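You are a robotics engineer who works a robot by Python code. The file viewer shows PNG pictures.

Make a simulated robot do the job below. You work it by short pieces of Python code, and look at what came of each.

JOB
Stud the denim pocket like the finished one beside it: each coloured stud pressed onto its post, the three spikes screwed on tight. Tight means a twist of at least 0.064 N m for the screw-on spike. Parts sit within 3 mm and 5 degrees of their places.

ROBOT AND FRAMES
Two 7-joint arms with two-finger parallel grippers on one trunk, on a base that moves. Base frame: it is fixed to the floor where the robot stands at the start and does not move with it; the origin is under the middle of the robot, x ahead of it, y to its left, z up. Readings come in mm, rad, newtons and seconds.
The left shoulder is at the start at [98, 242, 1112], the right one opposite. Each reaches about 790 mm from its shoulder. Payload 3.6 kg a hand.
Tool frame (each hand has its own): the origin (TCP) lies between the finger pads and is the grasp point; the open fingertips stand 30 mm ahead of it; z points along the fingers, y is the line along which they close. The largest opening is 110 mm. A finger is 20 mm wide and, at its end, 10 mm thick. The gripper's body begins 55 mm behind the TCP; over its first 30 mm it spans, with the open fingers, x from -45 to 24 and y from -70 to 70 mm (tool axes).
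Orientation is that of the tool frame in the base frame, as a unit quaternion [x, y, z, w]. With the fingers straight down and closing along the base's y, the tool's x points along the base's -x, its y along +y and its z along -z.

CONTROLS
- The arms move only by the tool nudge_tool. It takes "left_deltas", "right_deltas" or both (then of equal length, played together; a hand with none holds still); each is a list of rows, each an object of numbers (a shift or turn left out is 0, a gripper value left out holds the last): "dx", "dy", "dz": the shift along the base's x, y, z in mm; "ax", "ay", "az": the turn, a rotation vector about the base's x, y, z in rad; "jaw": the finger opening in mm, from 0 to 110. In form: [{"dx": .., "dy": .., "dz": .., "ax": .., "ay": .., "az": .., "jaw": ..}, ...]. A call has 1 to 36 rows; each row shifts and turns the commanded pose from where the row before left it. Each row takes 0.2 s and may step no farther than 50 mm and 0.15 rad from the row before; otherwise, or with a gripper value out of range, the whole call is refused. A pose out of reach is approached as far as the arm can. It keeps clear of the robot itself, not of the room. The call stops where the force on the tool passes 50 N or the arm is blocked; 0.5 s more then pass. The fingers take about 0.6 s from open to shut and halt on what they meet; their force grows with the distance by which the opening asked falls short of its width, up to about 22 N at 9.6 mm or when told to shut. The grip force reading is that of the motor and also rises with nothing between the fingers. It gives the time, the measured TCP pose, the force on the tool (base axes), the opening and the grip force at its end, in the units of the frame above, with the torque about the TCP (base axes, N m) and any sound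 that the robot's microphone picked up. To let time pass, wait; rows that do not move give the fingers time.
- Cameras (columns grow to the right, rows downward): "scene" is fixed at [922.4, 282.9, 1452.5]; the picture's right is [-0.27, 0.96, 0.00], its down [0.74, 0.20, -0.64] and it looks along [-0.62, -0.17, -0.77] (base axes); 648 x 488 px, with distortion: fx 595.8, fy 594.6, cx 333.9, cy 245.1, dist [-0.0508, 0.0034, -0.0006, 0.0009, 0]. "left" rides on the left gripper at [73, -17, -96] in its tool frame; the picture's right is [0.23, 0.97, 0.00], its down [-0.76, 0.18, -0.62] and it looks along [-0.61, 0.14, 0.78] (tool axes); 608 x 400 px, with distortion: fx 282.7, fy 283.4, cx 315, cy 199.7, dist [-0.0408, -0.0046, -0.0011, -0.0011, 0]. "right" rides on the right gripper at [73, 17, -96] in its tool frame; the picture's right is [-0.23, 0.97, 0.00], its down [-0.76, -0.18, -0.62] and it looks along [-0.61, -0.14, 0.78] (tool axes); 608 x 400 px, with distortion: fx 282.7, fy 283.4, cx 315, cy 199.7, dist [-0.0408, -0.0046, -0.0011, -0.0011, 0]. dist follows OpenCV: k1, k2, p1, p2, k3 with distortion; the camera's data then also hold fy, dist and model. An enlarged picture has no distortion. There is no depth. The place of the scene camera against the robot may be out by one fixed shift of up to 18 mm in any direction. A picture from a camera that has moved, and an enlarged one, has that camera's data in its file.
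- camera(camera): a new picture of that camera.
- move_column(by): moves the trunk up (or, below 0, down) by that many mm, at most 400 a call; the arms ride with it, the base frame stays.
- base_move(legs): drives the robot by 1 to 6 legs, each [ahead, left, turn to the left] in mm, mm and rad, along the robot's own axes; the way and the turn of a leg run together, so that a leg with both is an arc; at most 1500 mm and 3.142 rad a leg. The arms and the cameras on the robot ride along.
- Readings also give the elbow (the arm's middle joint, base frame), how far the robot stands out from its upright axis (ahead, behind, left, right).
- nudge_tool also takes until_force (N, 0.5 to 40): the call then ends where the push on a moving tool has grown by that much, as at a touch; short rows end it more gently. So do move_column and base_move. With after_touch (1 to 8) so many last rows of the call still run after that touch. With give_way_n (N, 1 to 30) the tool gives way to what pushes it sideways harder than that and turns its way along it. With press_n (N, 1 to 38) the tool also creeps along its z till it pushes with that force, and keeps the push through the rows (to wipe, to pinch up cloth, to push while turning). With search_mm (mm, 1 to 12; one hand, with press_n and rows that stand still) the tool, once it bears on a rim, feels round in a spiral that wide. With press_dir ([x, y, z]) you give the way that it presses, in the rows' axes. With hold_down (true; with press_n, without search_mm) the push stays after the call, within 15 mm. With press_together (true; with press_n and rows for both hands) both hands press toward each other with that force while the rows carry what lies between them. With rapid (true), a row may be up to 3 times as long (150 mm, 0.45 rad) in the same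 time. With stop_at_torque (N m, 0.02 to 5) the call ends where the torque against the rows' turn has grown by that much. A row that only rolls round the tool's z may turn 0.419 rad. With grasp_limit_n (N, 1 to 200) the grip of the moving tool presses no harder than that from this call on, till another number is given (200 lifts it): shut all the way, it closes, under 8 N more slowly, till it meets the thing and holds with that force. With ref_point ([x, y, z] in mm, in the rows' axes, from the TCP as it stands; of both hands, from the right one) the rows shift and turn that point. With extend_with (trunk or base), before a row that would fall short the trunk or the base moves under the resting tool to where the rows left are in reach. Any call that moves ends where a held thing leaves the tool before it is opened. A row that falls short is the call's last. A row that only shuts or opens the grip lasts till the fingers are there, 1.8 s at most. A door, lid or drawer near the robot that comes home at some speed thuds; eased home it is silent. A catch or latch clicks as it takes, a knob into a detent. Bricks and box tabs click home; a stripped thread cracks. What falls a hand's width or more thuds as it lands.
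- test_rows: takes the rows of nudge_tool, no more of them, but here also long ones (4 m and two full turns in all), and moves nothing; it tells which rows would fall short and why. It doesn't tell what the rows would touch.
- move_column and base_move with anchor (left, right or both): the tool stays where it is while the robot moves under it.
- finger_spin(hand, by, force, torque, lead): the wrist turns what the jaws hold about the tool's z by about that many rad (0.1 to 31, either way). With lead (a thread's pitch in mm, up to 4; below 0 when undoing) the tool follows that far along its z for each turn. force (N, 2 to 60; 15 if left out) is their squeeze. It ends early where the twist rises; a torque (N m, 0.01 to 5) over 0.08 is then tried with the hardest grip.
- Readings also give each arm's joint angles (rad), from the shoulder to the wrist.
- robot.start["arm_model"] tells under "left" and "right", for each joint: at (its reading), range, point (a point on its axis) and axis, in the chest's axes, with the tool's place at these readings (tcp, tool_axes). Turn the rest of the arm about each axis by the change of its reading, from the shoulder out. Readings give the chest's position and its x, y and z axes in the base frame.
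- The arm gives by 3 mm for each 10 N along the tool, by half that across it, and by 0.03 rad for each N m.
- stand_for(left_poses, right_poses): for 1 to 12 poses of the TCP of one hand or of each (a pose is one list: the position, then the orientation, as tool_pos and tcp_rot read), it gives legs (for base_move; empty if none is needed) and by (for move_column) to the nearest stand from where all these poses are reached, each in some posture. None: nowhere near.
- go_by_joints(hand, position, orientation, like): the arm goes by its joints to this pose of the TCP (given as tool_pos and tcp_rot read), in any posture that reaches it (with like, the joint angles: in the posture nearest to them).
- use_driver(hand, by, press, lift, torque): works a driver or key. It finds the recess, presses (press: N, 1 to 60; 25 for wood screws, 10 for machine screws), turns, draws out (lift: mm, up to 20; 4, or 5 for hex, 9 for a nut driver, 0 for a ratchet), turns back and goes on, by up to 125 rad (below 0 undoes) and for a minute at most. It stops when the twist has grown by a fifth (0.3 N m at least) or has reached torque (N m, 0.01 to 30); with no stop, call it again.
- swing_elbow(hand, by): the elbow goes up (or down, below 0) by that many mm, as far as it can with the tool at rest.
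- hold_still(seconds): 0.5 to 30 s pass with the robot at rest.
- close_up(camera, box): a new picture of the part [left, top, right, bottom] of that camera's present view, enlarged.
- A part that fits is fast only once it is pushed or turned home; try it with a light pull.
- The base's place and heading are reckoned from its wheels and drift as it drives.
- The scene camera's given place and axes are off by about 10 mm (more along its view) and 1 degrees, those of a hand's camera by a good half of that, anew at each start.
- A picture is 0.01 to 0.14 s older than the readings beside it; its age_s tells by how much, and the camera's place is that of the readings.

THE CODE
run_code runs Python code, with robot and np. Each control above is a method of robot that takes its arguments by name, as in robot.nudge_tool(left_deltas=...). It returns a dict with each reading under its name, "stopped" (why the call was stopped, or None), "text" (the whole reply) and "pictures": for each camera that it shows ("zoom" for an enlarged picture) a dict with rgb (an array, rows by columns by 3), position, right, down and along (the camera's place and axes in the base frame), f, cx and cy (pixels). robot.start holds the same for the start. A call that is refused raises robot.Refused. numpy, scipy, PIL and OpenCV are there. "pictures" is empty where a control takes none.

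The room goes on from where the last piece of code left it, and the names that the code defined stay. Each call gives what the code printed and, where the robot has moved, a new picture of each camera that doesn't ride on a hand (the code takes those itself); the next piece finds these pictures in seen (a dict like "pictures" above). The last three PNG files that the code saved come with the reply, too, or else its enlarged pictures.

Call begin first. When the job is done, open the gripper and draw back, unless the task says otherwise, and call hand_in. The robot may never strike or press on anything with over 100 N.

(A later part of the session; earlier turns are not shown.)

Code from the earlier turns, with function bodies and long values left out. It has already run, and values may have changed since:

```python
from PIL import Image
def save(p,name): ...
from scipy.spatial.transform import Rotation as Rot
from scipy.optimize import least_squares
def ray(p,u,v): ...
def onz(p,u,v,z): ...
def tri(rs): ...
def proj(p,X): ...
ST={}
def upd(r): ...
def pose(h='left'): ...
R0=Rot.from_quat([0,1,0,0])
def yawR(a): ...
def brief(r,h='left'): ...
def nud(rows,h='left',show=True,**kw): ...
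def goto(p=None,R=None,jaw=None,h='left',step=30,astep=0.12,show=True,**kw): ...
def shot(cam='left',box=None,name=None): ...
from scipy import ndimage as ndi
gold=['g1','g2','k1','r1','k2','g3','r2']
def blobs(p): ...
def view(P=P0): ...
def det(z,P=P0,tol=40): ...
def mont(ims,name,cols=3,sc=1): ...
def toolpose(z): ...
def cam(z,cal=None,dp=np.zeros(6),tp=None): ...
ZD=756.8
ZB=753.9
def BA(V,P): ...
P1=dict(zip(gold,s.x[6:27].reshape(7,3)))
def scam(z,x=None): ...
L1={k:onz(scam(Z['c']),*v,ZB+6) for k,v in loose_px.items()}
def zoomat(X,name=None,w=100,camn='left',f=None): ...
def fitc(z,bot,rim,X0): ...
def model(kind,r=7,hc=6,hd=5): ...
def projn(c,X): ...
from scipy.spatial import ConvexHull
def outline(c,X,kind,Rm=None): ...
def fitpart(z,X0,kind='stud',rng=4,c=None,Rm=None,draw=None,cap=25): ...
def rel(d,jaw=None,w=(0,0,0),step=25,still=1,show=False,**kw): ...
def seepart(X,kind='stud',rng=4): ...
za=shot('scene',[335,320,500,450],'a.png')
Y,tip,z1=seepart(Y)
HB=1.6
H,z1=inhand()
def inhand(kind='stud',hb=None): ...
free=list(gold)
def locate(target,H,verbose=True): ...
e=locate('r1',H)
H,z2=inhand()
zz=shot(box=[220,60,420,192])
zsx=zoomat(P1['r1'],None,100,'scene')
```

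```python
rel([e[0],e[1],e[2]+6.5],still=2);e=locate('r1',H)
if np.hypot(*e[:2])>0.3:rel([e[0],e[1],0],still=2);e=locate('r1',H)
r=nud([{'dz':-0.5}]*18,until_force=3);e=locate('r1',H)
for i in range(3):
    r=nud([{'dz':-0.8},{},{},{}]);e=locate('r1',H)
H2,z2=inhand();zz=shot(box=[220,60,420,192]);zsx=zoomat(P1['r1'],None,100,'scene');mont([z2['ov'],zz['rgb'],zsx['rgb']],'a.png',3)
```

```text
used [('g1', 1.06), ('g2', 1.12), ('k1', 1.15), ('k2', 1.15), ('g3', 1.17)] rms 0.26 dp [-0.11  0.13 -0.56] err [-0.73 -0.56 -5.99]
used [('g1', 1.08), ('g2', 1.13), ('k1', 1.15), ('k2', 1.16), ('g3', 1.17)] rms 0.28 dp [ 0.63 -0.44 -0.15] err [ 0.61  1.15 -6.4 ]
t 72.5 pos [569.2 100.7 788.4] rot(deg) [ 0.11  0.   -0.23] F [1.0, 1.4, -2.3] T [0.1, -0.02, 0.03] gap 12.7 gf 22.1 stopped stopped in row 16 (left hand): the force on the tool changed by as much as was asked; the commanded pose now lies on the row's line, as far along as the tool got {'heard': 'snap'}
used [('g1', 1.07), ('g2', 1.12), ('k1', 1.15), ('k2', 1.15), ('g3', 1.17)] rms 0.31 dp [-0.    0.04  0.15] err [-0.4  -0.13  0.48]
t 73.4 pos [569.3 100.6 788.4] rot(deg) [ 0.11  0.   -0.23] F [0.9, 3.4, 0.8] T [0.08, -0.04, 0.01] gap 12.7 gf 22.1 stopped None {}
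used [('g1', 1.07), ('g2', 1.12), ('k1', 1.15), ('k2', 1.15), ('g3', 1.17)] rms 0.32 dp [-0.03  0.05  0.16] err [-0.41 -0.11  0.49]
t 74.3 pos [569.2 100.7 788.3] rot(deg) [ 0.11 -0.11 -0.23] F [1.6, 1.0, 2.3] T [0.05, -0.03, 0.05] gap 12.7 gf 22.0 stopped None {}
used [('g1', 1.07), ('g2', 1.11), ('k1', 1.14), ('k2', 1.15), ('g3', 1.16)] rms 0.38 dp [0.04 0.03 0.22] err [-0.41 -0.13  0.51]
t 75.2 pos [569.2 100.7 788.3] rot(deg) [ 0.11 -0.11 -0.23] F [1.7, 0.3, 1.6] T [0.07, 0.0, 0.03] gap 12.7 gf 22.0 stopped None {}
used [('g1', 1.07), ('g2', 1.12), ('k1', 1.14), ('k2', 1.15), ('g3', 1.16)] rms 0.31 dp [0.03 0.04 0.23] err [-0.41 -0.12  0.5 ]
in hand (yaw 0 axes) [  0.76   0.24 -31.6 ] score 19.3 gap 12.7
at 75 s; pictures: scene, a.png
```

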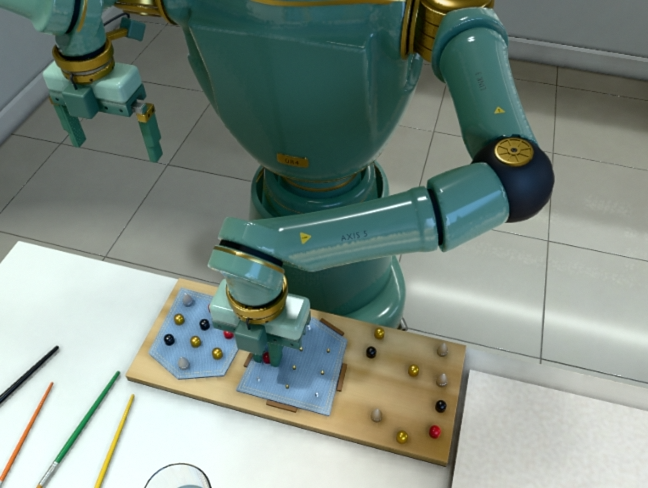

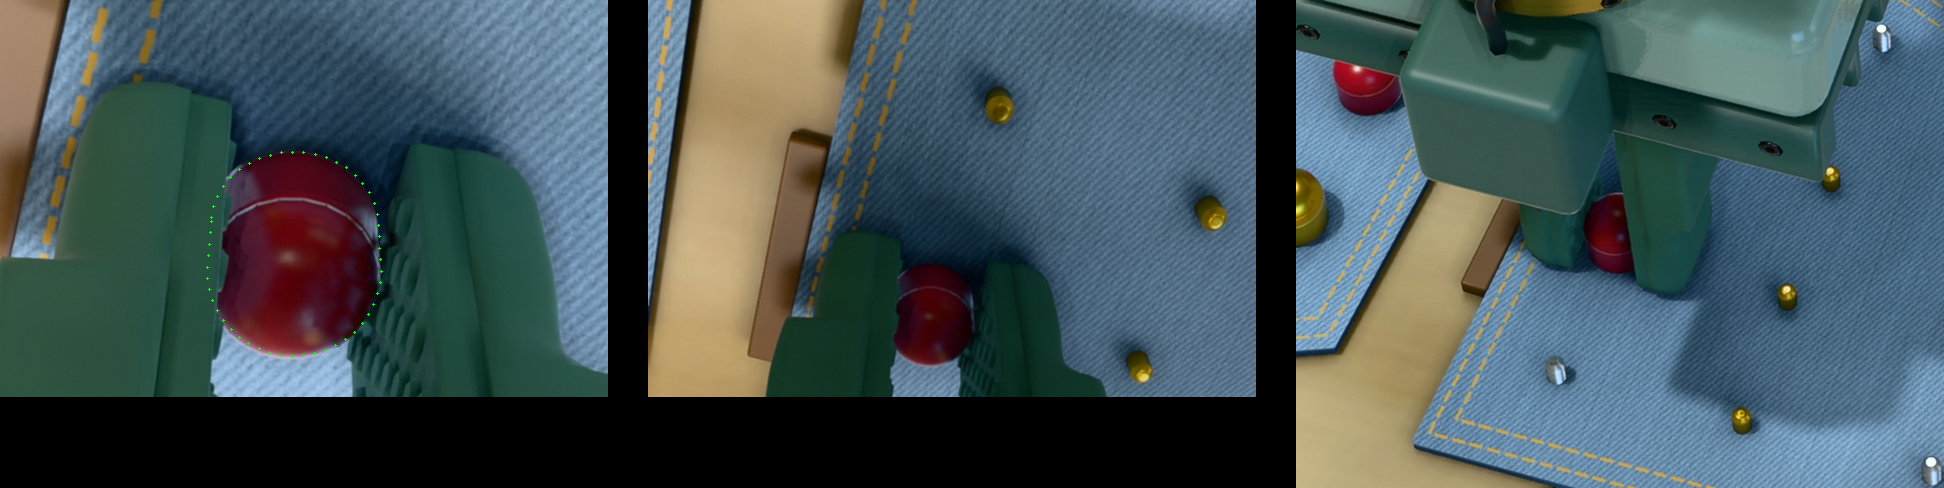

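```python
r=nud([{}]*8,press_n=14);print(r['text'].split('\n')[-3:]);e=locate('r1',H)
H2,z2=inhand()
r=upd(robot.hold_still(seconds=0.6));brief(r)
for i in range(8):
    r=nud([{'dz':0.8},{},{},{}]);e=locate('r1',H)
    if r['left_wrist_force'][2]<-2 or e[2]<-0.6:break
H2,z2=inhand();zz=shot(box=[220,60,420,192]);zsx=zoomat(P1['r1'],None,100,'scene');mont([z2['ov'],zz['rgb'],zsx['rgb']],'a.png',3)
```

```text
t 77.0 pos [567.9 100.1 786.8] rot(deg) [ 0.   -0.34 -0.11] F [0.5, 3.4, 15.1] T [0.11, 0.0, 0.01] gap 12.8 gf 22.3 stopped None {}
['stands out: [622.0, 270.0, 415.0, 518.0]', 'chest position: [112.1, 0.4, 1039.5]', 'chest axes: [[0.9511, 0.0, -0.309], [0.0, 1.0, 0.0], [0.309, 0.0, 0.9511]]']
used [('g1', 1.08), ('g2', 1.14), ('k1', 1.17), ('k2', 1.17), ('g3', 1.19)] rms 0.34 dp [ 1.34  0.67 -0.12] err [-0.32 -0.06  1.99]
in hand (yaw 0 axes) [  1.62   0.5  -31.6 ] score 19.1 gap 12.8
t 77.6 pos [567.9 100.1 786.7] rot(deg) [ 0.   -0.34 -0.11] F [0.4, 3.4, 15.5] T [0.09, -0.02, 0.03] gap 12.8 gf 21.9 stopped None {}
t 78.5 pos [568.  100.1 786.8] rot(deg) [ 0.   -0.23 -0.11] F [1.6, 3.1, 12.1] T [0.1, 0.0, 0.0] gap 12.8 gf 22.1 stopped None {}
used [('g1', 1.09), ('g2', 1.14), ('k1', 1.17), ('k2', 1.17), ('g3', 1.18)] rms 0.36 dp [ 1.31  0.69 -0.07] err [-0.32 -0.06  1.98]
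t 79.4 pos [568.  100.1 786.8] rot(deg) [ 0.   -0.23 -0.11] F [1.6, 2.5, 10.7] T [0.11, -0.06, 0.02] gap 12.8 gf 22.4 stopped None {}
used [('g1', 1.09), ('g2', 1.14), ('k1', 1.17), ('k2', 1.17), ('g3', 1.18)] rms 0.35 dp [ 1.33  0.67 -0.13] err [-0.32 -0.06  1.99]
t 80.3 pos [568.  100.1 786.8] rot(deg) [ 0.   -0.23 -0.11] F [2.3, 1.6, 9.6] T [0.11, -0.02, -0.02] gap 12.8 gf 22.1 stopped None {}
used [('g1', 1.09), ('g2', 1.13), ('k1', 1.17), ('k2', 1.16), ('g3', 1.19)] rms 0.32 dp [ 1.34  0.69 -0.14] err [-0.33 -0.07  2.  ]
t 81.2 pos [568.  100.1 786.8] rot(deg) [ 0.   -0.23 -0.11] F [1.4, 1.7, 8.2] T [0.11, -0.01, -0.02] gap 12.8 gf 22.4 stopped None {}
used [('g1', 1.09), ('g2', 1.13), ('k1', 1.17), ('k2', 1.17), ('g3', 1.18)] rms 0.33 dp [ 1.29  0.67 -0.08] err [-0.3  -0.05  1.96]
t 82.1 pos [567.9 100.  786.8] rot(deg) [ 0.11 -0.23 -0.11] F [2.3, 4.9, 6.0] T [0.08, -0.07, 0.01] gap 12.8 gf 22.0 stopped None {}
used [('g1', 1.09), ('g2', 1.14), ('k1', 1.17), ('k2', 1.17), ('g3', 1.18)] rms 0.34 dp [ 1.41  0.89 -0.08] err [-0.31 -0.06  2.02]
t 83.0 pos [567.9 100.  786.9] rot(deg) [ 0.   -0.23 -0.11] F [3.8, 1.8, 4.2] T [0.06, -0.09, 0.03] gap 12.8 gf 21.3 stopped None {}
used [('g1', 1.09), ('g2', 1.14), ('k1', 1.17), ('k2', 1.17), ('g3', 1.19)] rms 0.33 dp [ 1.45  0.88 -0.17] err [-0.31 -0.07  2.01]
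t 83.9 pos [567.9 100.  786.9] rot(deg) [ 0.11 -0.23 -0.11] F [3.5, 4.8, 2.2] T [0.08, -0.08, 0.03] gap 12.8 gf 21.6 stopped None {}
used [('g1', 1.1), ('g2', 1.14), ('k1', 1.17), ('k2', 1.17), ('g3', 1.19)] rms 0.36 dp [ 1.45  0.88 -0.15] err [-0.3  -0.06  2.01]
t 84.8 pos [567.9 100.1 786.9] rot(deg) [ 0.   -0.11 -0.11] F [2.1, 1.3, 0.8] T [0.03, -0.05, 0.01] gap 12.8 gf 22.2 stopped None {}
used [('g1', 1.1), ('g2', 1.15), ('k1', 1.18), ('k2', 1.18), ('g3', 1.2)] rms 0.33 dp [ 1.74 -0.12 -0.31] err [-0.29 -0.06  1.98]
in hand (yaw 0 axes) [  1.62   0.5  -31.6 ] score 19.0 gap 12.8
at 85 s; pictures: scene, a.png
```

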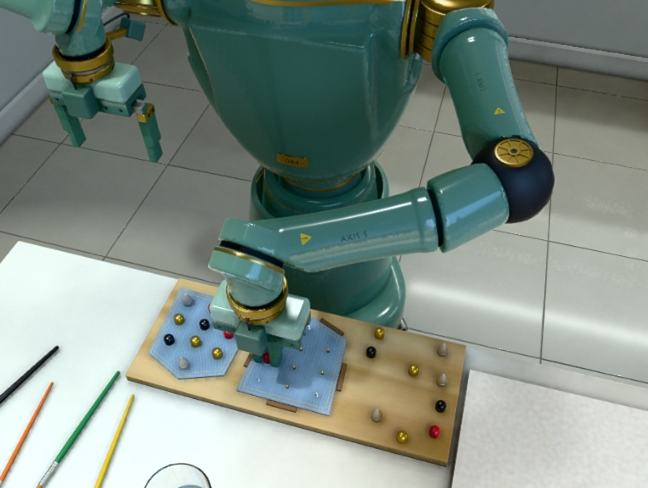

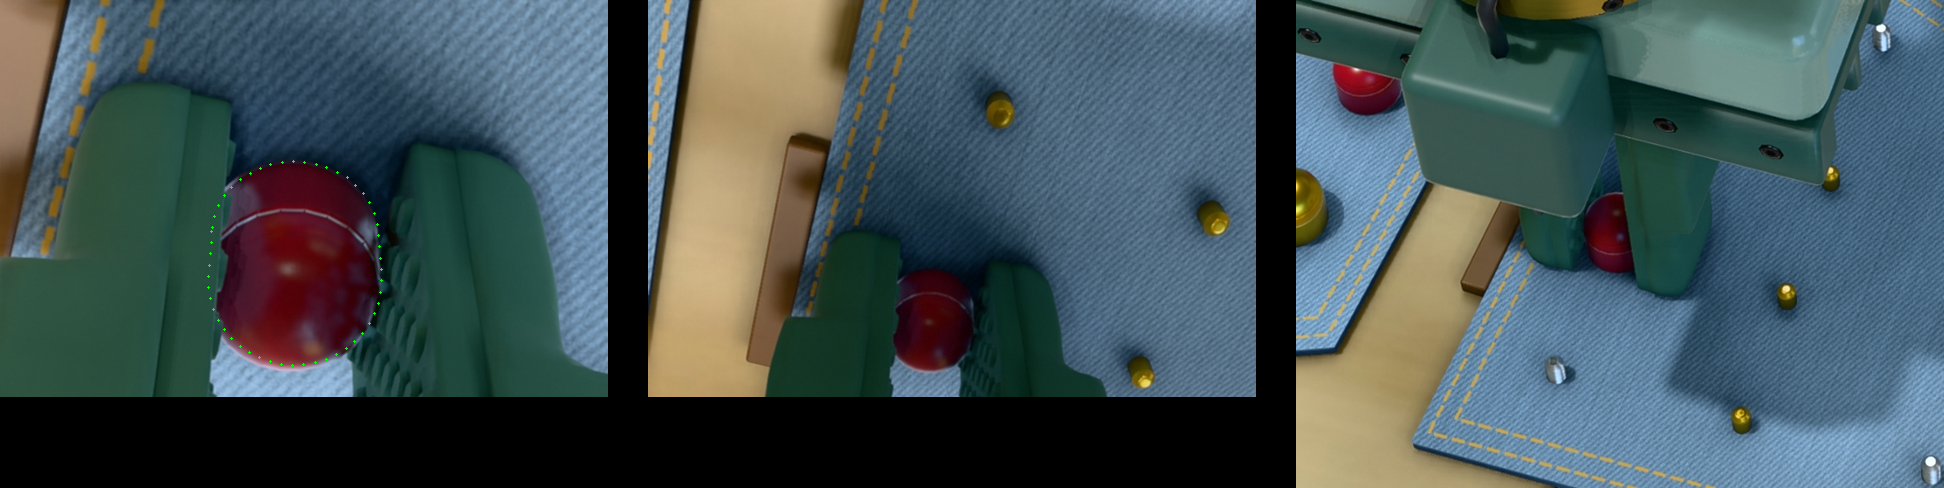

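```python
for i in range(4):
    r=nud([{'dz':0.8},{},{},{}]);e=locate('r1',H)
    if r['left_wrist_force'][2]<-1.8 or e[2]<0.8:break
H2,z2=inhand();zsx=zoomat(P1['r1'],None,100,'scene');mont([z2['ov'],zsx['rgb']],'a.png',2)
```

```text
t 85.7 pos [567.9 100.1 786.9] rot(deg) [ 0.   -0.11 -0.11] F [1.3, 1.8, -1.7] T [0.02, -0.02, -0.03] gap 12.8 gf 21.8 stopped None {}
used [('g1', 1.1), ('g2', 1.14), ('k1', 1.18), ('k2', 1.18), ('g3', 1.2)] rms 0.32 dp [ 1.76 -0.1  -0.37] err [-0.3  -0.08  1.99]
t 86.6 pos [568.1  99.6 787.9] rot(deg) [ 0.   -0.11 -0.11] F [1.7, 1.7, -2.4] T [0.06, -0.06, 0.01] gap 12.8 gf 22.0 stopped None {}
used [('g1', 1.11), ('g2', 1.15), ('k1', 1.19), ('k2', 1.19), ('g3', 1.2)] rms 0.46 dp [ 1.21  0.75 -1.61] err [-0.28 -0.05  1.9 ]
in hand (yaw 0 axes) [  1.62   0.5  -31.6 ] score 19.0 gap 12.8
at 87 s; pictures: scene, a.png
```

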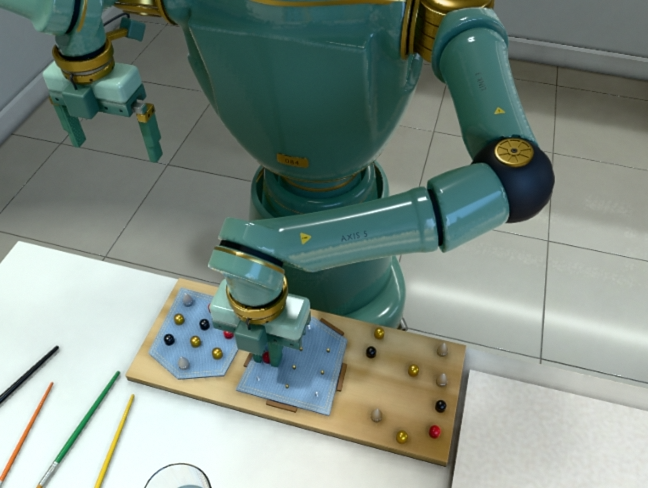

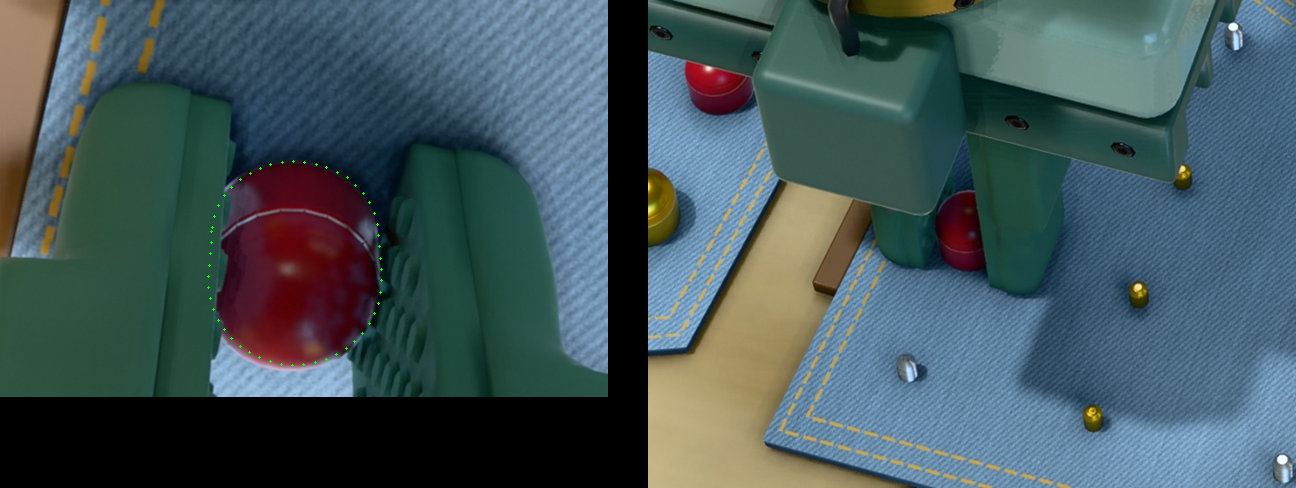

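```python
nud([{'dz':-1.4},{},{}])
nud([{'jaw':18}]);rel([0,0,8],step=4,still=0);rel([0,0,25],show=True)
free.remove('r1')
e=locate('r1',H)
z=zoomat(P1['r1']);X,sc=fitpart(z,np.r_[P1['r1'][:2],ZD]);print(X,sc)
zsx=shot('scene',[225,310,365,420]);mont([z['ov'],zsx['rgb']],'a.png',2)
```

```text
t 87.3 pos [568.1  99.6 787.6] rot(deg) [-0.11  0.   -0.11] F [2.4, 1.3, 1.2] T [0.02, -0.06, -0.02] gap 12.8 gf 22.1 stopped None {}
t 87.9 pos [568.  100.1 787.5] rot(deg) [ 0.    0.11 -0.23] F [0.6, -0.7, -0.2] T [0.0, -0.01, -0.02] gap 18.0 gf 0.0 stopped None {}
t 89.3 pos [569.8 100.1 820.2] rot(deg) [ 0.    0.   -0.23] F [-0.1, -0.7, 0.1] T [0.01, -0.03, 0.0] gap 18.0 gf 0.0 stopped None {}
used [('g1', 1.0), ('g2', 1.08), ('k1', 1.12), ('k2', 1.12), ('g3', 1.14)] rms 0.47 dp [ 0.04 -0.29  0.42] err [ -0.5    1.25 -32.31]
[569.6  101.17 756.8 ] 24.011276
at 89 s; pictures: scene, a.png
```

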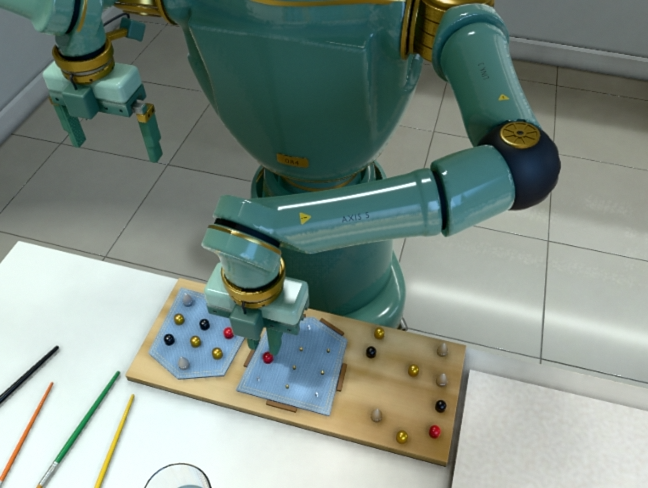

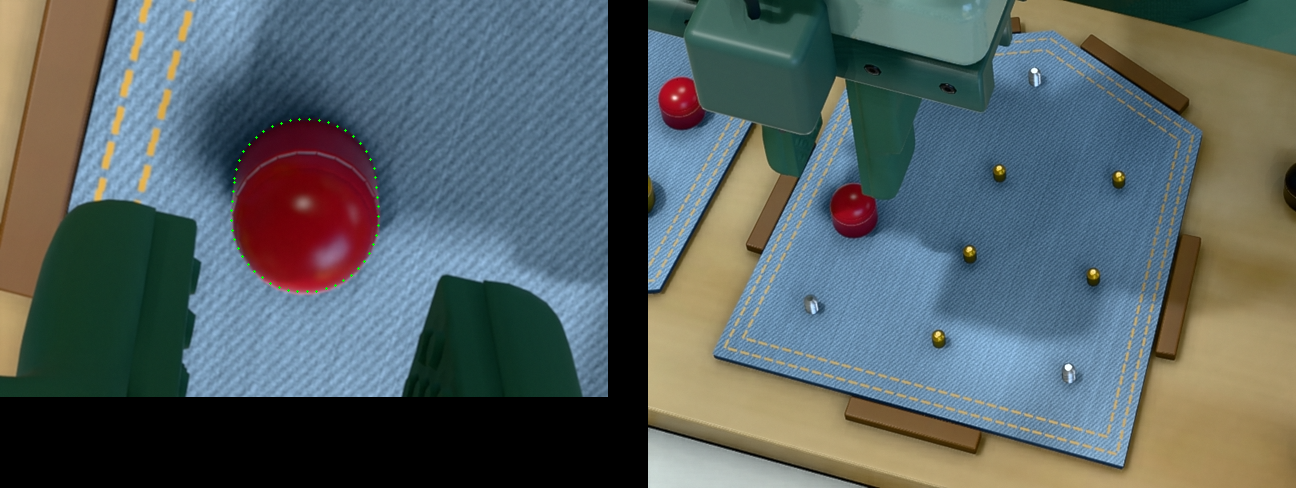

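```python
placed={'r1':'stud'}
def locate(target,H,verbose=True):
    f=shot();obs=[];ims=[]
    for k in free:
        u=proj(cam(f),P1[k])
        if not(20<u[0]<588 and 8<u[1]<225):continue
        z=zoomat(P1[k],f=f);u=proj(cam(z),P1[k])
        a=z['rgb'].astype(float);s=(a[...,0]+a[...,1])/2-a[...,2]
        m=ndi.binary_opening(ndi.binary_fill_holes(ndi.binary_closing((s>-3)&(a[...,0]>a[...,1]*0.9),iterations=2)),iterations=3)
        l,n=ndi.label(m);best=None
        ex=projn(cam(z),model('stud',1.9,3,1.5)+np.r_[P1[k][:2],ZD]);A=ConvexHull(ex).volume
        for i in range(1,n+1):
            yy,xx=np.nonzero(l==i);d=np.hypot(xx.mean()-u[0],yy.mean()-u[1])
            if 0.92*A<len(yy)<1.35*A and d<50 and(best is None or d<best[0]):best=(d,np.array([xx.mean(),yy.mean()]),len(yy)/A)
        if best is not None:obs.append((k,z,best[1],best[2],P1[k],1.2))
    for k,kind in placed.items():
        if k==target or kind!='stud':continue
        X0=np.r_[P1[k][:2],ZD];u=proj(cam(f),X0+[0,0,6])
        if not(20<u[0]<588 and 16<u[1]<215) or (255<u[0]<378 and u[1]>128):continue
        z=zoomat(X0+[0,0,6],f=f);X,sc=fitpart(z,X0,kind,3)
        if sc>19:obs.append((k,z,proj(cam(z),X+[0,0,6]),float(sc),X0+[0,0,6],2.0))
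    def res(dp):
        return np.concatenate([dp[:3]/1.0,dp[3:]/[0.002,0.002,0.006]]+[(proj(cam(z,dp=dp),X)-u)/sg for k,z,u,_,X,sg in obs])
    s=least_squares(res,np.zeros(6),loss='soft_l1');dp=s.x
    t,Rm,_=toolpose(f);t=t+dp[:3];Rm=Rot.from_rotvec(dp[3:])*Rm
    B=t+Rm.apply(R0.inv().apply(H));e=np.r_[P1[target][:2],ZD]-B
    if verbose:print('  used',' '.join(o[0] for o in obs),'rms %.2f'%np.sqrt(np.mean(s.fun[6:]**2) if obs else 0),'dp',dp[:3],'err',e)
    locate.obs=obs;locate.dp=dp
    return e
def pick(k,kind='stud',yaw=0,hb=1.8):
    global H,HB
    X=L1[k];zh=822 if kind=='stud' else 828
    if pose()[0][2]<815:rel([0,0,820-pose()[0][2]])
    goto([X[0],X[1],zh],yawR(yaw),jaw=24 if abs(ST['left_finger_gap']-24)>4 else None,show=False);nud([{}]*2,show=False)
    Y,tip,z1=seepart(X,kind);d=Y-tip
    assert np.hypot(*(Y-X)[:2])<3.5,'part not where expected'
    rel([d[0],d[1],d[2]+(16 if kind=='stud' else 14)])
    Y,tip,z2=seepart(Y,kind,2.5);d=Y-tip
    assert np.hypot(*d[:2])<3
    rel([d[0],d[1],d[2]+5],step=6,still=0)
    r=nud([{'dz':-1}]*9,until_force=2,show=False);assert r['stopped'] and abs(pose()[0][2]-783.8)<2.5,'no touch'
    rel([0,0,hb]);Y,tip,z3=seepart(Y,kind,2.5)
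    HB=hb
    nud([{'jaw':0}],show=False);nud([{}]*2,show=False)
    rel([0,0,10],step=5,still=0);rel([0,0,28],show=True)
    H,z4=inhand(kind);mont([z1['ov'],z3['ov'],z4['ov']],'a.png',3)
pick('R2')
```

```text
part [610.59 332.39 753.9 ] score 21.2 tcp [608.76 332.94 823.05] part-tip [  1.85  -0.47 -39.15]
part [610.12 332.33 753.9 ] score 20.1 tcp [610.37 331.65 798.97] part-tip [ -0.19   0.72 -15.07]
part [610.65 332.34 753.9 ] score 21.0 tcp [609.86 334.63 785.72] part-tip [ 0.81 -2.26 -1.82]
t 98.6 pos [608.3 333.1 823.3] rot(deg) [ 0.    0.11 -0.23] F [0.2, 0.9, 0.0] T [-0.03, -0.01, -0.01] gap 13.2 gf 22.3 stopped None {}
in hand (yaw 0 axes) [  1.59   0.28 -31.8 ] score 18.8 gap 13.2
at 99 s; pictures: scene, a.png
```

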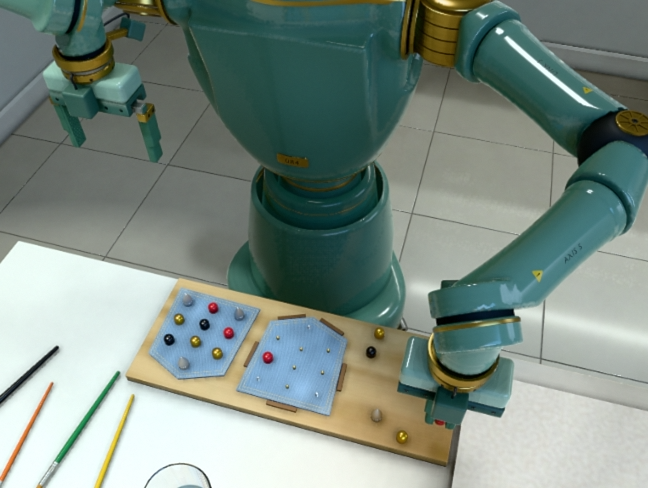

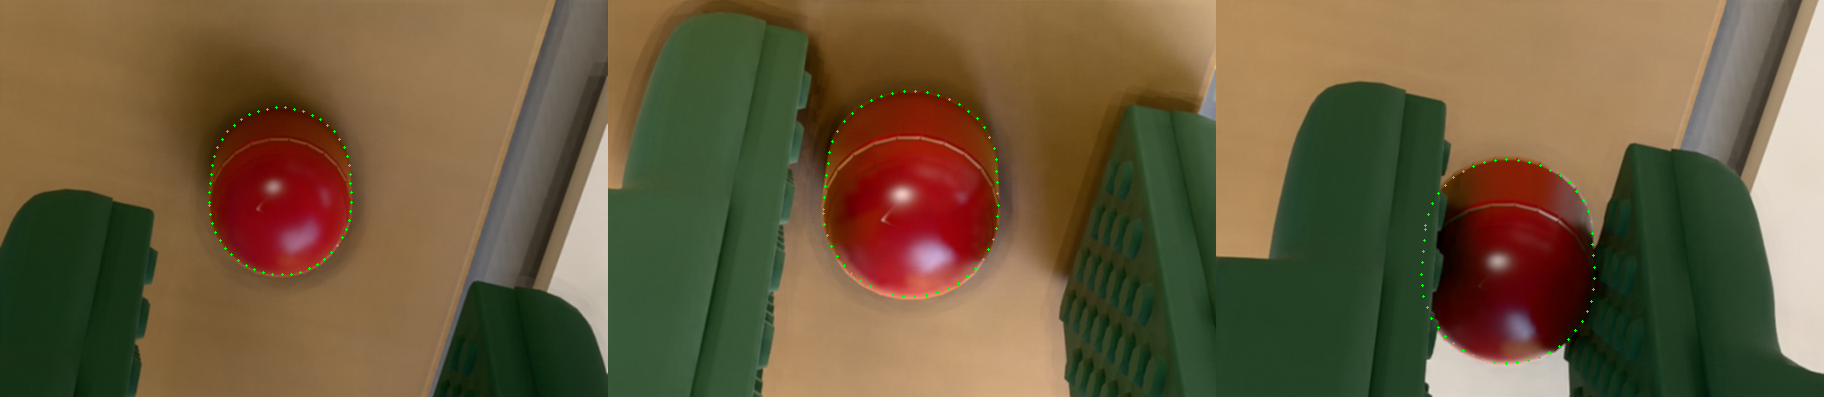

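```python
BIAS=np.array([-0.35,-0.12,0.4])
def hover(k,kind='stud',h=6.5,yaw=0):
    Rz=Rot.from_rotvec([0,0,yaw]);o=Rz.apply(H)
    goto([P1[k][0]-o[0],P1[k][1]-o[1],822],yawR(yaw),show=False);nud([{}]*2,show=False)
    e=locate(k,H)-BIAS;rel([e[0],e[1],e[2]+h+5],step=12,still=2)
    e=locate(k,H)-BIAS;rel([e[0]*.7,e[1]*.7,e[2]+h],still=2)
    for i in range(4):
        e=locate(k,H)-BIAS
        if np.hypot(*e[:2])<0.6:break
        rel([e[0]*.6,e[1]*.6,0],still=2)
    return e
def look(k,kind='stud'):
    H2,z2=inhand(kind);zsx=zoomat(P1[k],None,100,'scene');mont([z2['ov'],zsx['rgb']],'a.png',2)
e=hover('r2')
r=nud([{'dz':-0.5}]*20,until_force=3);e=locate('r2',H);look('r2')
```

```text
used g2 k1 k2 g3 r2 r1 rms 0.49 dp [ 0.88  1.67 -0.61] err [ -3.54  -2.97 -33.76]
  used g2 k1 k2 g3 r1 rms 0.55 dp [ 0.63  0.63 -0.41] err [  1.07   0.04 -10.45]
  used g2 k1 k2 g3 r1 rms 0.54 dp [ 0.56  1.27 -0.56] err [-0.42 -0.07 -6.75]
t 105.8 pos [598.8 137.5 791.3] rot(deg) [-0.46 -0.11  0.23] F [0.9, 1.3, -0.5] T [-0.01, -0.02, -0.02] gap 13.2 gf 21.5 stopped stopped in row 13 (left hand): the force on the tool changed by as much as was asked; the commanded pose now lies on the row's line, as far along as the tool got {}
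  used g2 k1 k2 g3 r1 rms 0.62 dp [ 1.56  1.58 -0.59] err [-0.36  0.14 -1.2 ]
in hand (yaw 0 axes) [  1.25   0.28 -31.8 ] score 19.3 gap 13.2
at 106 s; pictures: scene, a.png
```

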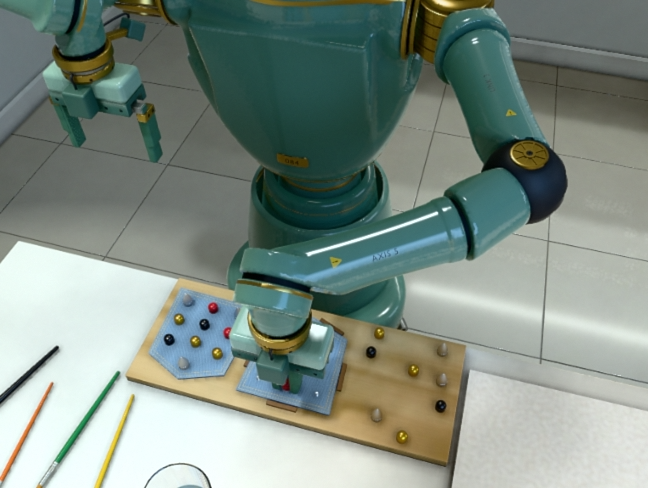

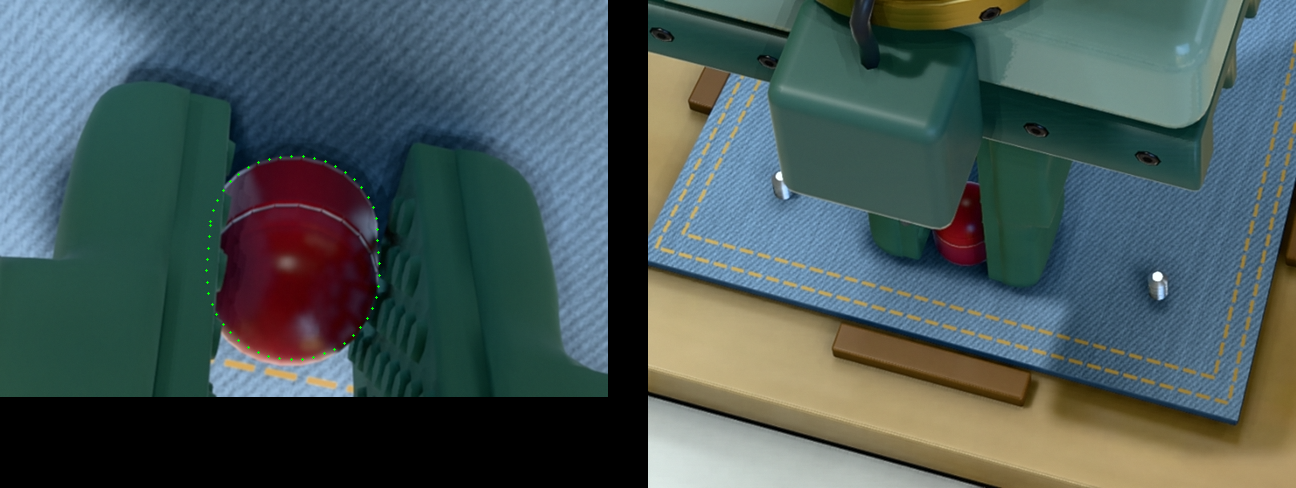

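```python
for i in range(8):
    r=nud([{'dz':-0.5},{'dz':-0.5},{},{},{}]);e=locate('r2',H)
    if 'heard' in r or r['left_wrist_force'][2]>9:break
look('r2')
```

```text
t 106.8 pos [601.2 138.7 790.7] rot(deg) [-0.46  0.    0.23] F [0.7, -0.3, 0.5] T [-0.01, 0.0, -0.01] gap 13.2 gf 22.1 stopped None {}
  used g2 k1 k2 g3 r1 rms 0.55 dp [ 0.75  0.44 -1.02] err [-1.    0.07 -0.8 ]
t 107.9 pos [600.4 137.7 789.3] rot(deg) [-0.46  0.    0.23] F [-0.2, -0.5, -0.3] T [0.05, 0.0, 0.02] gap 13.2 gf 21.9 stopped None {}
  used g2 k1 k2 g3 r1 rms 0.58 dp [ 0.72  0.9  -0.36] err [-0.64  0.23 -0.1 ]
t 109.0 pos [600.5 138.5 789.4] rot(deg) [-0.46  0.    0.23] F [1.0, 0.4, 0.2] T [-0.03, -0.03, 0.03] gap 13.2 gf 21.6 stopped None {'heard': 'snap'}
  used g2 k1 k2 g3 r1 rms 0.58 dp [ 1.    0.73 -0.9 ] err [-0.78 -0.13  1.18]
in hand (yaw 0 axes) [  1.47   0.39 -31.8 ] score 19.2 gap 13.2
at 109 s; pictures: scene, a.png
```

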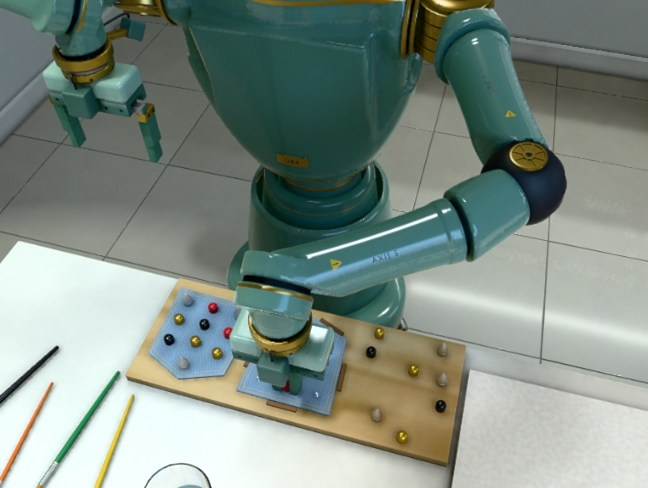

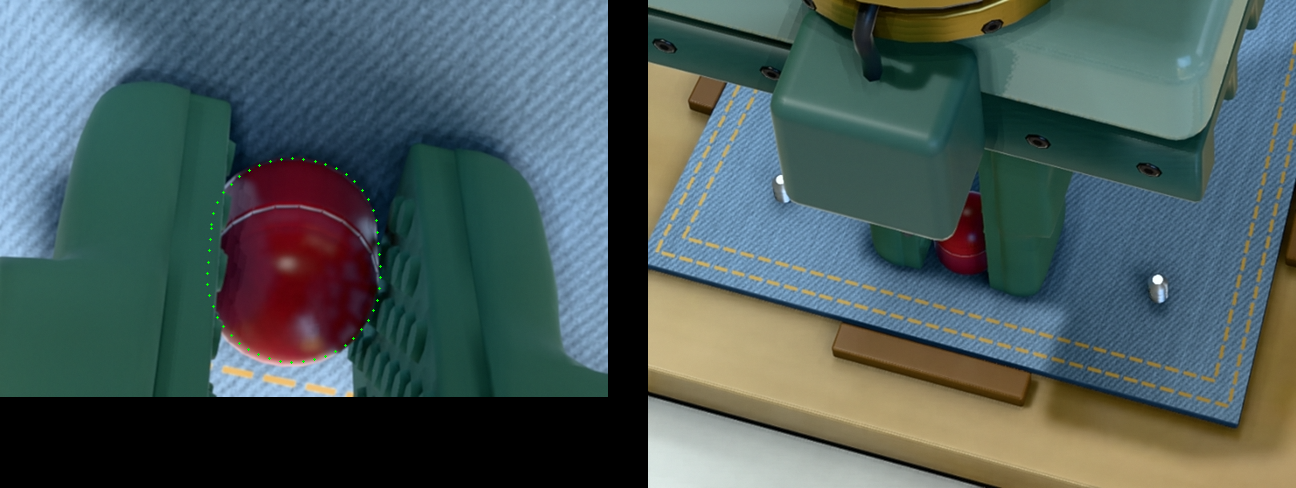

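```python
def finish(k):
    r=nud([{}]*5,press_n=8);e=locate(k,H)
    fz=r['left_wrist_force'][2]
    nud([{'dz':float(np.clip(fz,0,10)*0.35)},{},{}])
    nud([{'jaw':18}],show=False);rel([0,0,8],step=4,still=0);rel([0,0,27])
    if k in free:free.remove(k)
    locate(k,H);z=zoomat(P1[k]);X,sc=fitpart(z,np.r_[P1[k][:2],ZD],c=cam(z,dp=locate.dp));print(k,'seat offset',X[:2]-P1[k][:2],sc)
    placed[k]='stud'
    zsx=shot('scene',[225,310,365,420]);mont([z['ov'],zsx['rgb']],'b.png',2)
finish('r2')
pick('G3')
```

```text
t 110.2 pos [600.3 138.3 789.2] rot(deg) [ 0.   -0.34  0.34] F [1.0, 2.3, 7.6] T [0.08, 0.01, -0.01] gap 13.1 gf 22.1 stopped None {}
  used g2 k1 k2 g3 r1 rms 0.63 dp [ 1.41  0.93 -0.93] err [-0.78 -0.15  1.15]
t 110.9 pos [600.5 138.3 789.3] rot(deg) [ 0.   -0.11  0.11] F [-1.6, 0.6, 1.7] T [0.03, 0.03, -0.01] gap 13.1 gf 22.1 stopped None {}
  used g2 k1 k2 g3 r1 rms 0.48 dp [ 0.13  1.08 -0.95] err [ -1.29  -0.7  -32.33]
r2 seat offset [ 0.01 -0.1 ] 23.827202
part [626.99 294.27 753.9 ] score 21.5 tcp [627.51 296.55 822.46] part-tip [ -0.53  -2.26 -38.56]
part [628.65 295.11 753.9 ] score 20.8 tcp [627.79 295.96 800.04] part-tip [  0.82  -0.84 -16.14]
part [627.08 294.22 753.9 ] score 21.2 tcp [627.78 293.09 784.68] part-tip [-0.69  1.2  -0.78]
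t 121.6 pos [627.9 292.2 822.9] rot(deg) [-0.11  0.    0.11] F [0.7, 0.9, -0.1] T [-0.01, -0.01, 0.01] gap 12.7 gf 21.4 stopped None {}
in hand (yaw 0 axes) [  0.46   0.35 -31.8 ] score 19.8 gap 12.7
at 122 s; pictures: scene, b.png, a.png
```

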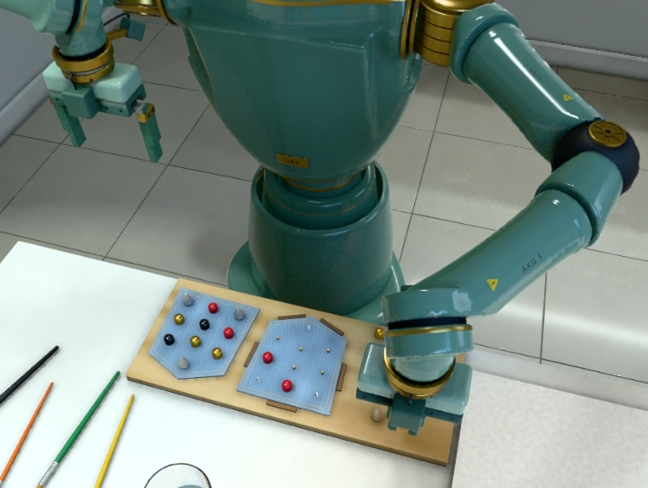

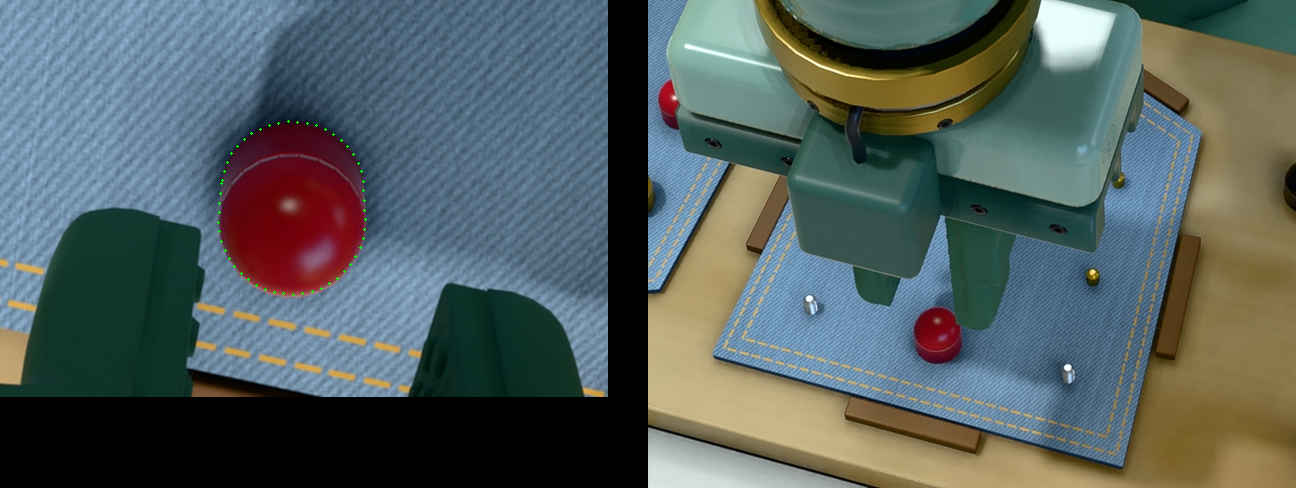

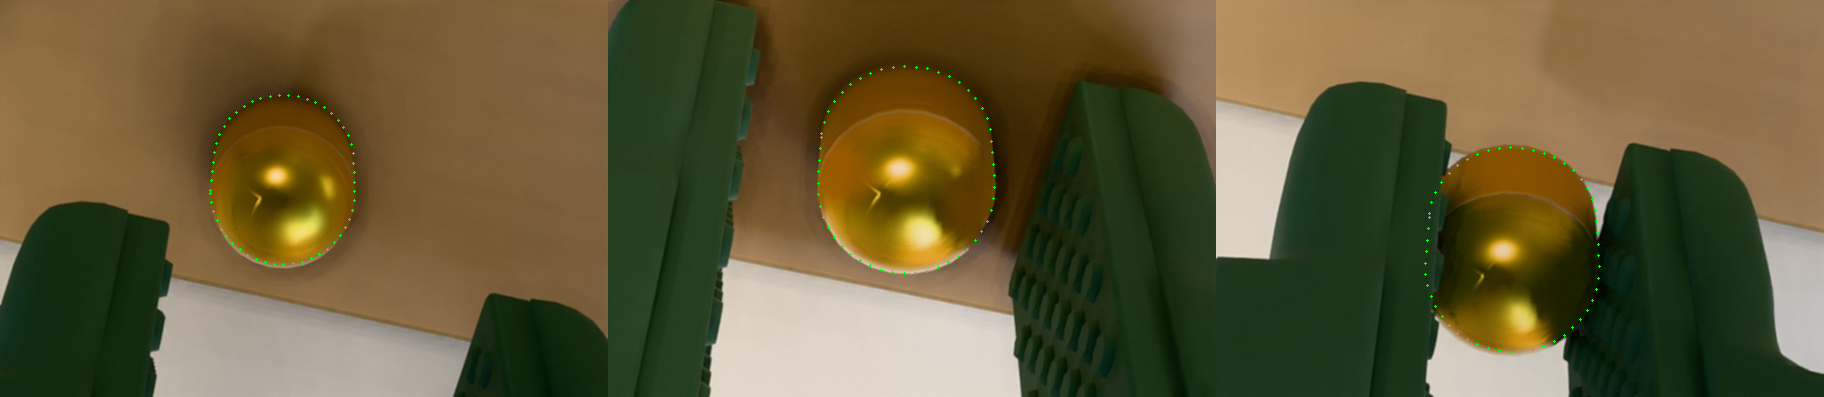

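```python
def insert(k):
    e=hover(k)
    r=nud([{'dz':-0.5}]*20,until_force=3);e=locate(k,H);snap='heard' in r
    for i in range(8):
        if snap:break
        if e[2]<-3 and r['left_wrist_force'][2]>2.5:print('stands on the post');break
        r=nud([{'dz':-0.5},{'dz':-0.5},{},{},{}]);e=locate(k,H);snap='heard' in r
        if r['left_wrist_force'][2]>9:break
    look(k);return snap
HB=1.0;H,_=inhand()
ok=insert('g3');print(ok)
if ok:finish('g3')
```

```text
in hand (yaw 0 axes) [  0.05   0.2  -31.  ] score 19.8 gap 12.7
  used g1 g2 k1 k2 g3 r1 r2 rms 0.65 dp [ 0.24  1.48 -0.36] err [  0.79  -2.57 -35.38]
  used g1 g2 k1 k2 r1 r2 rms 0.51 dp [ 0.06  1.13 -0.87] err [ -0.8   -0.05 -10.38]
  used g1 g2 k1 k2 r1 r2 rms 0.48 dp [-0.35  1.59 -0.67] err [-0.81 -0.35 -5.53]
t 129.3 pos [571.2 177.2 788.5] rot(deg) [0.   0.   0.11] F [-0.8, 0.1, 1.1] T [0.03, 0.03, 0.01] gap 12.7 gf 22.1 stopped stopped in row 18 (left hand): the force on the tool changed by as much as was asked; the commanded pose now lies on the row's line, as far along as the tool got {'heard': 'snap'}
  used g1 g2 k1 k2 r1 r2 rms 0.49 dp [-0.8   0.8  -0.85] err [-0.51 -0.22  0.87]
in hand (yaw 0 axes) [  0.05   0.28 -31.  ] score 19.8 gap 12.7
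True
t 130.6 pos [571.4 177.1 788.4] rot(deg) [0.   0.   0.11] F [-2.1, 0.6, 8.5] T [0.05, 0.07, -0.01] gap 12.7 gf 21.6 stopped None {}
  used g1 g2 k1 k2 r1 r2 rms 0.45 dp [-0.97  0.86 -0.79] err [-0.54 -0.21  0.9 ]
t 131.2 pos [571.  176.8 788.5] rot(deg) [0.   0.   0.11] F [0.4, -0.1, -0.6] T [0.0, -0.01, 0.01] gap 12.7 gf 22.5 stopped None {}
  used g1 g2 k1 k2 r1 r2 rms 0.63 dp [-0.82  1.13 -0.59] err [ -0.31  -0.4  -34.54]
g3 seat offset [-0.1   0.01] 22.707865
at 134 s; pictures: scene, a.png, b.png
```

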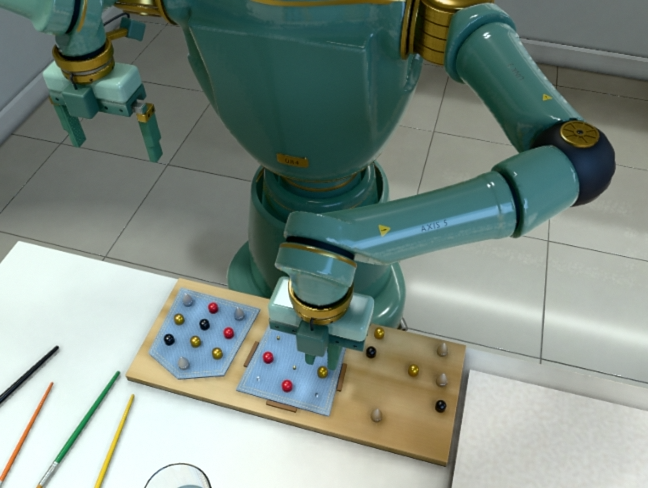

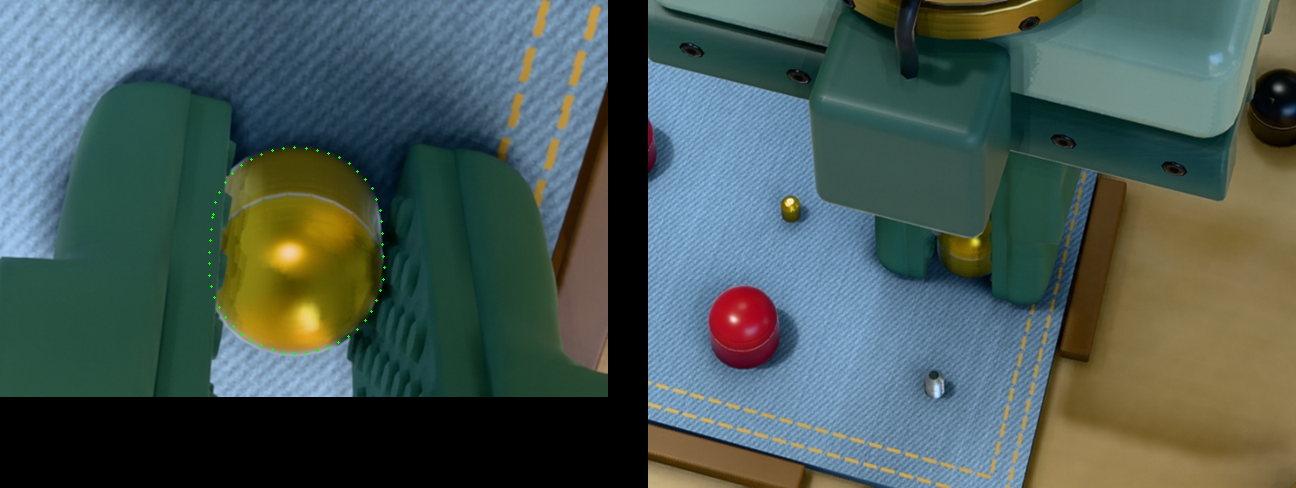

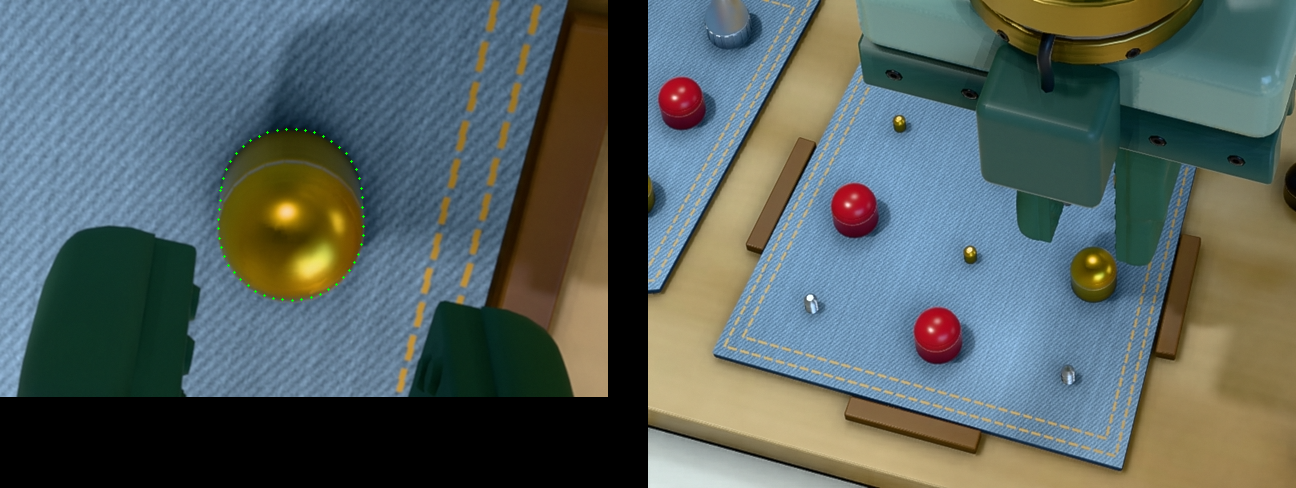

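```python
pick('K2',hb=2.4);HB=1.6;H,_=inhand()
```

```text
part [575.43 334.   753.9 ] score 21.7 tcp [574.57 337.96 821.69] part-tip [  0.9   -3.91 -37.79]
part [574.02 334.16 753.9 ] score 21.4 tcp [573.56 333.2  799.61] part-tip [  0.45   0.92 -15.71]
part [574.18 333.72 753.9 ] score 21.1 tcp [575.69 333.6  785.47] part-tip [-1.54  0.11 -1.57]
t 142.3 pos [575.  334.2 824.8] rot(deg) [0.   0.   0.23] F [0.3, -0.5, 0.4] T [-0.01, -0.03, 0.0] gap 12.9 gf 21.3 stopped None {}
in hand (yaw 0 axes) [ -0.89   0.09 -32.4 ] score 18.8 gap 12.9
in hand (yaw 0 axes) [ -1.38  -0.18 -31.6 ] score 18.4 gap 12.9
at 142 s; pictures: scene, a.png
```

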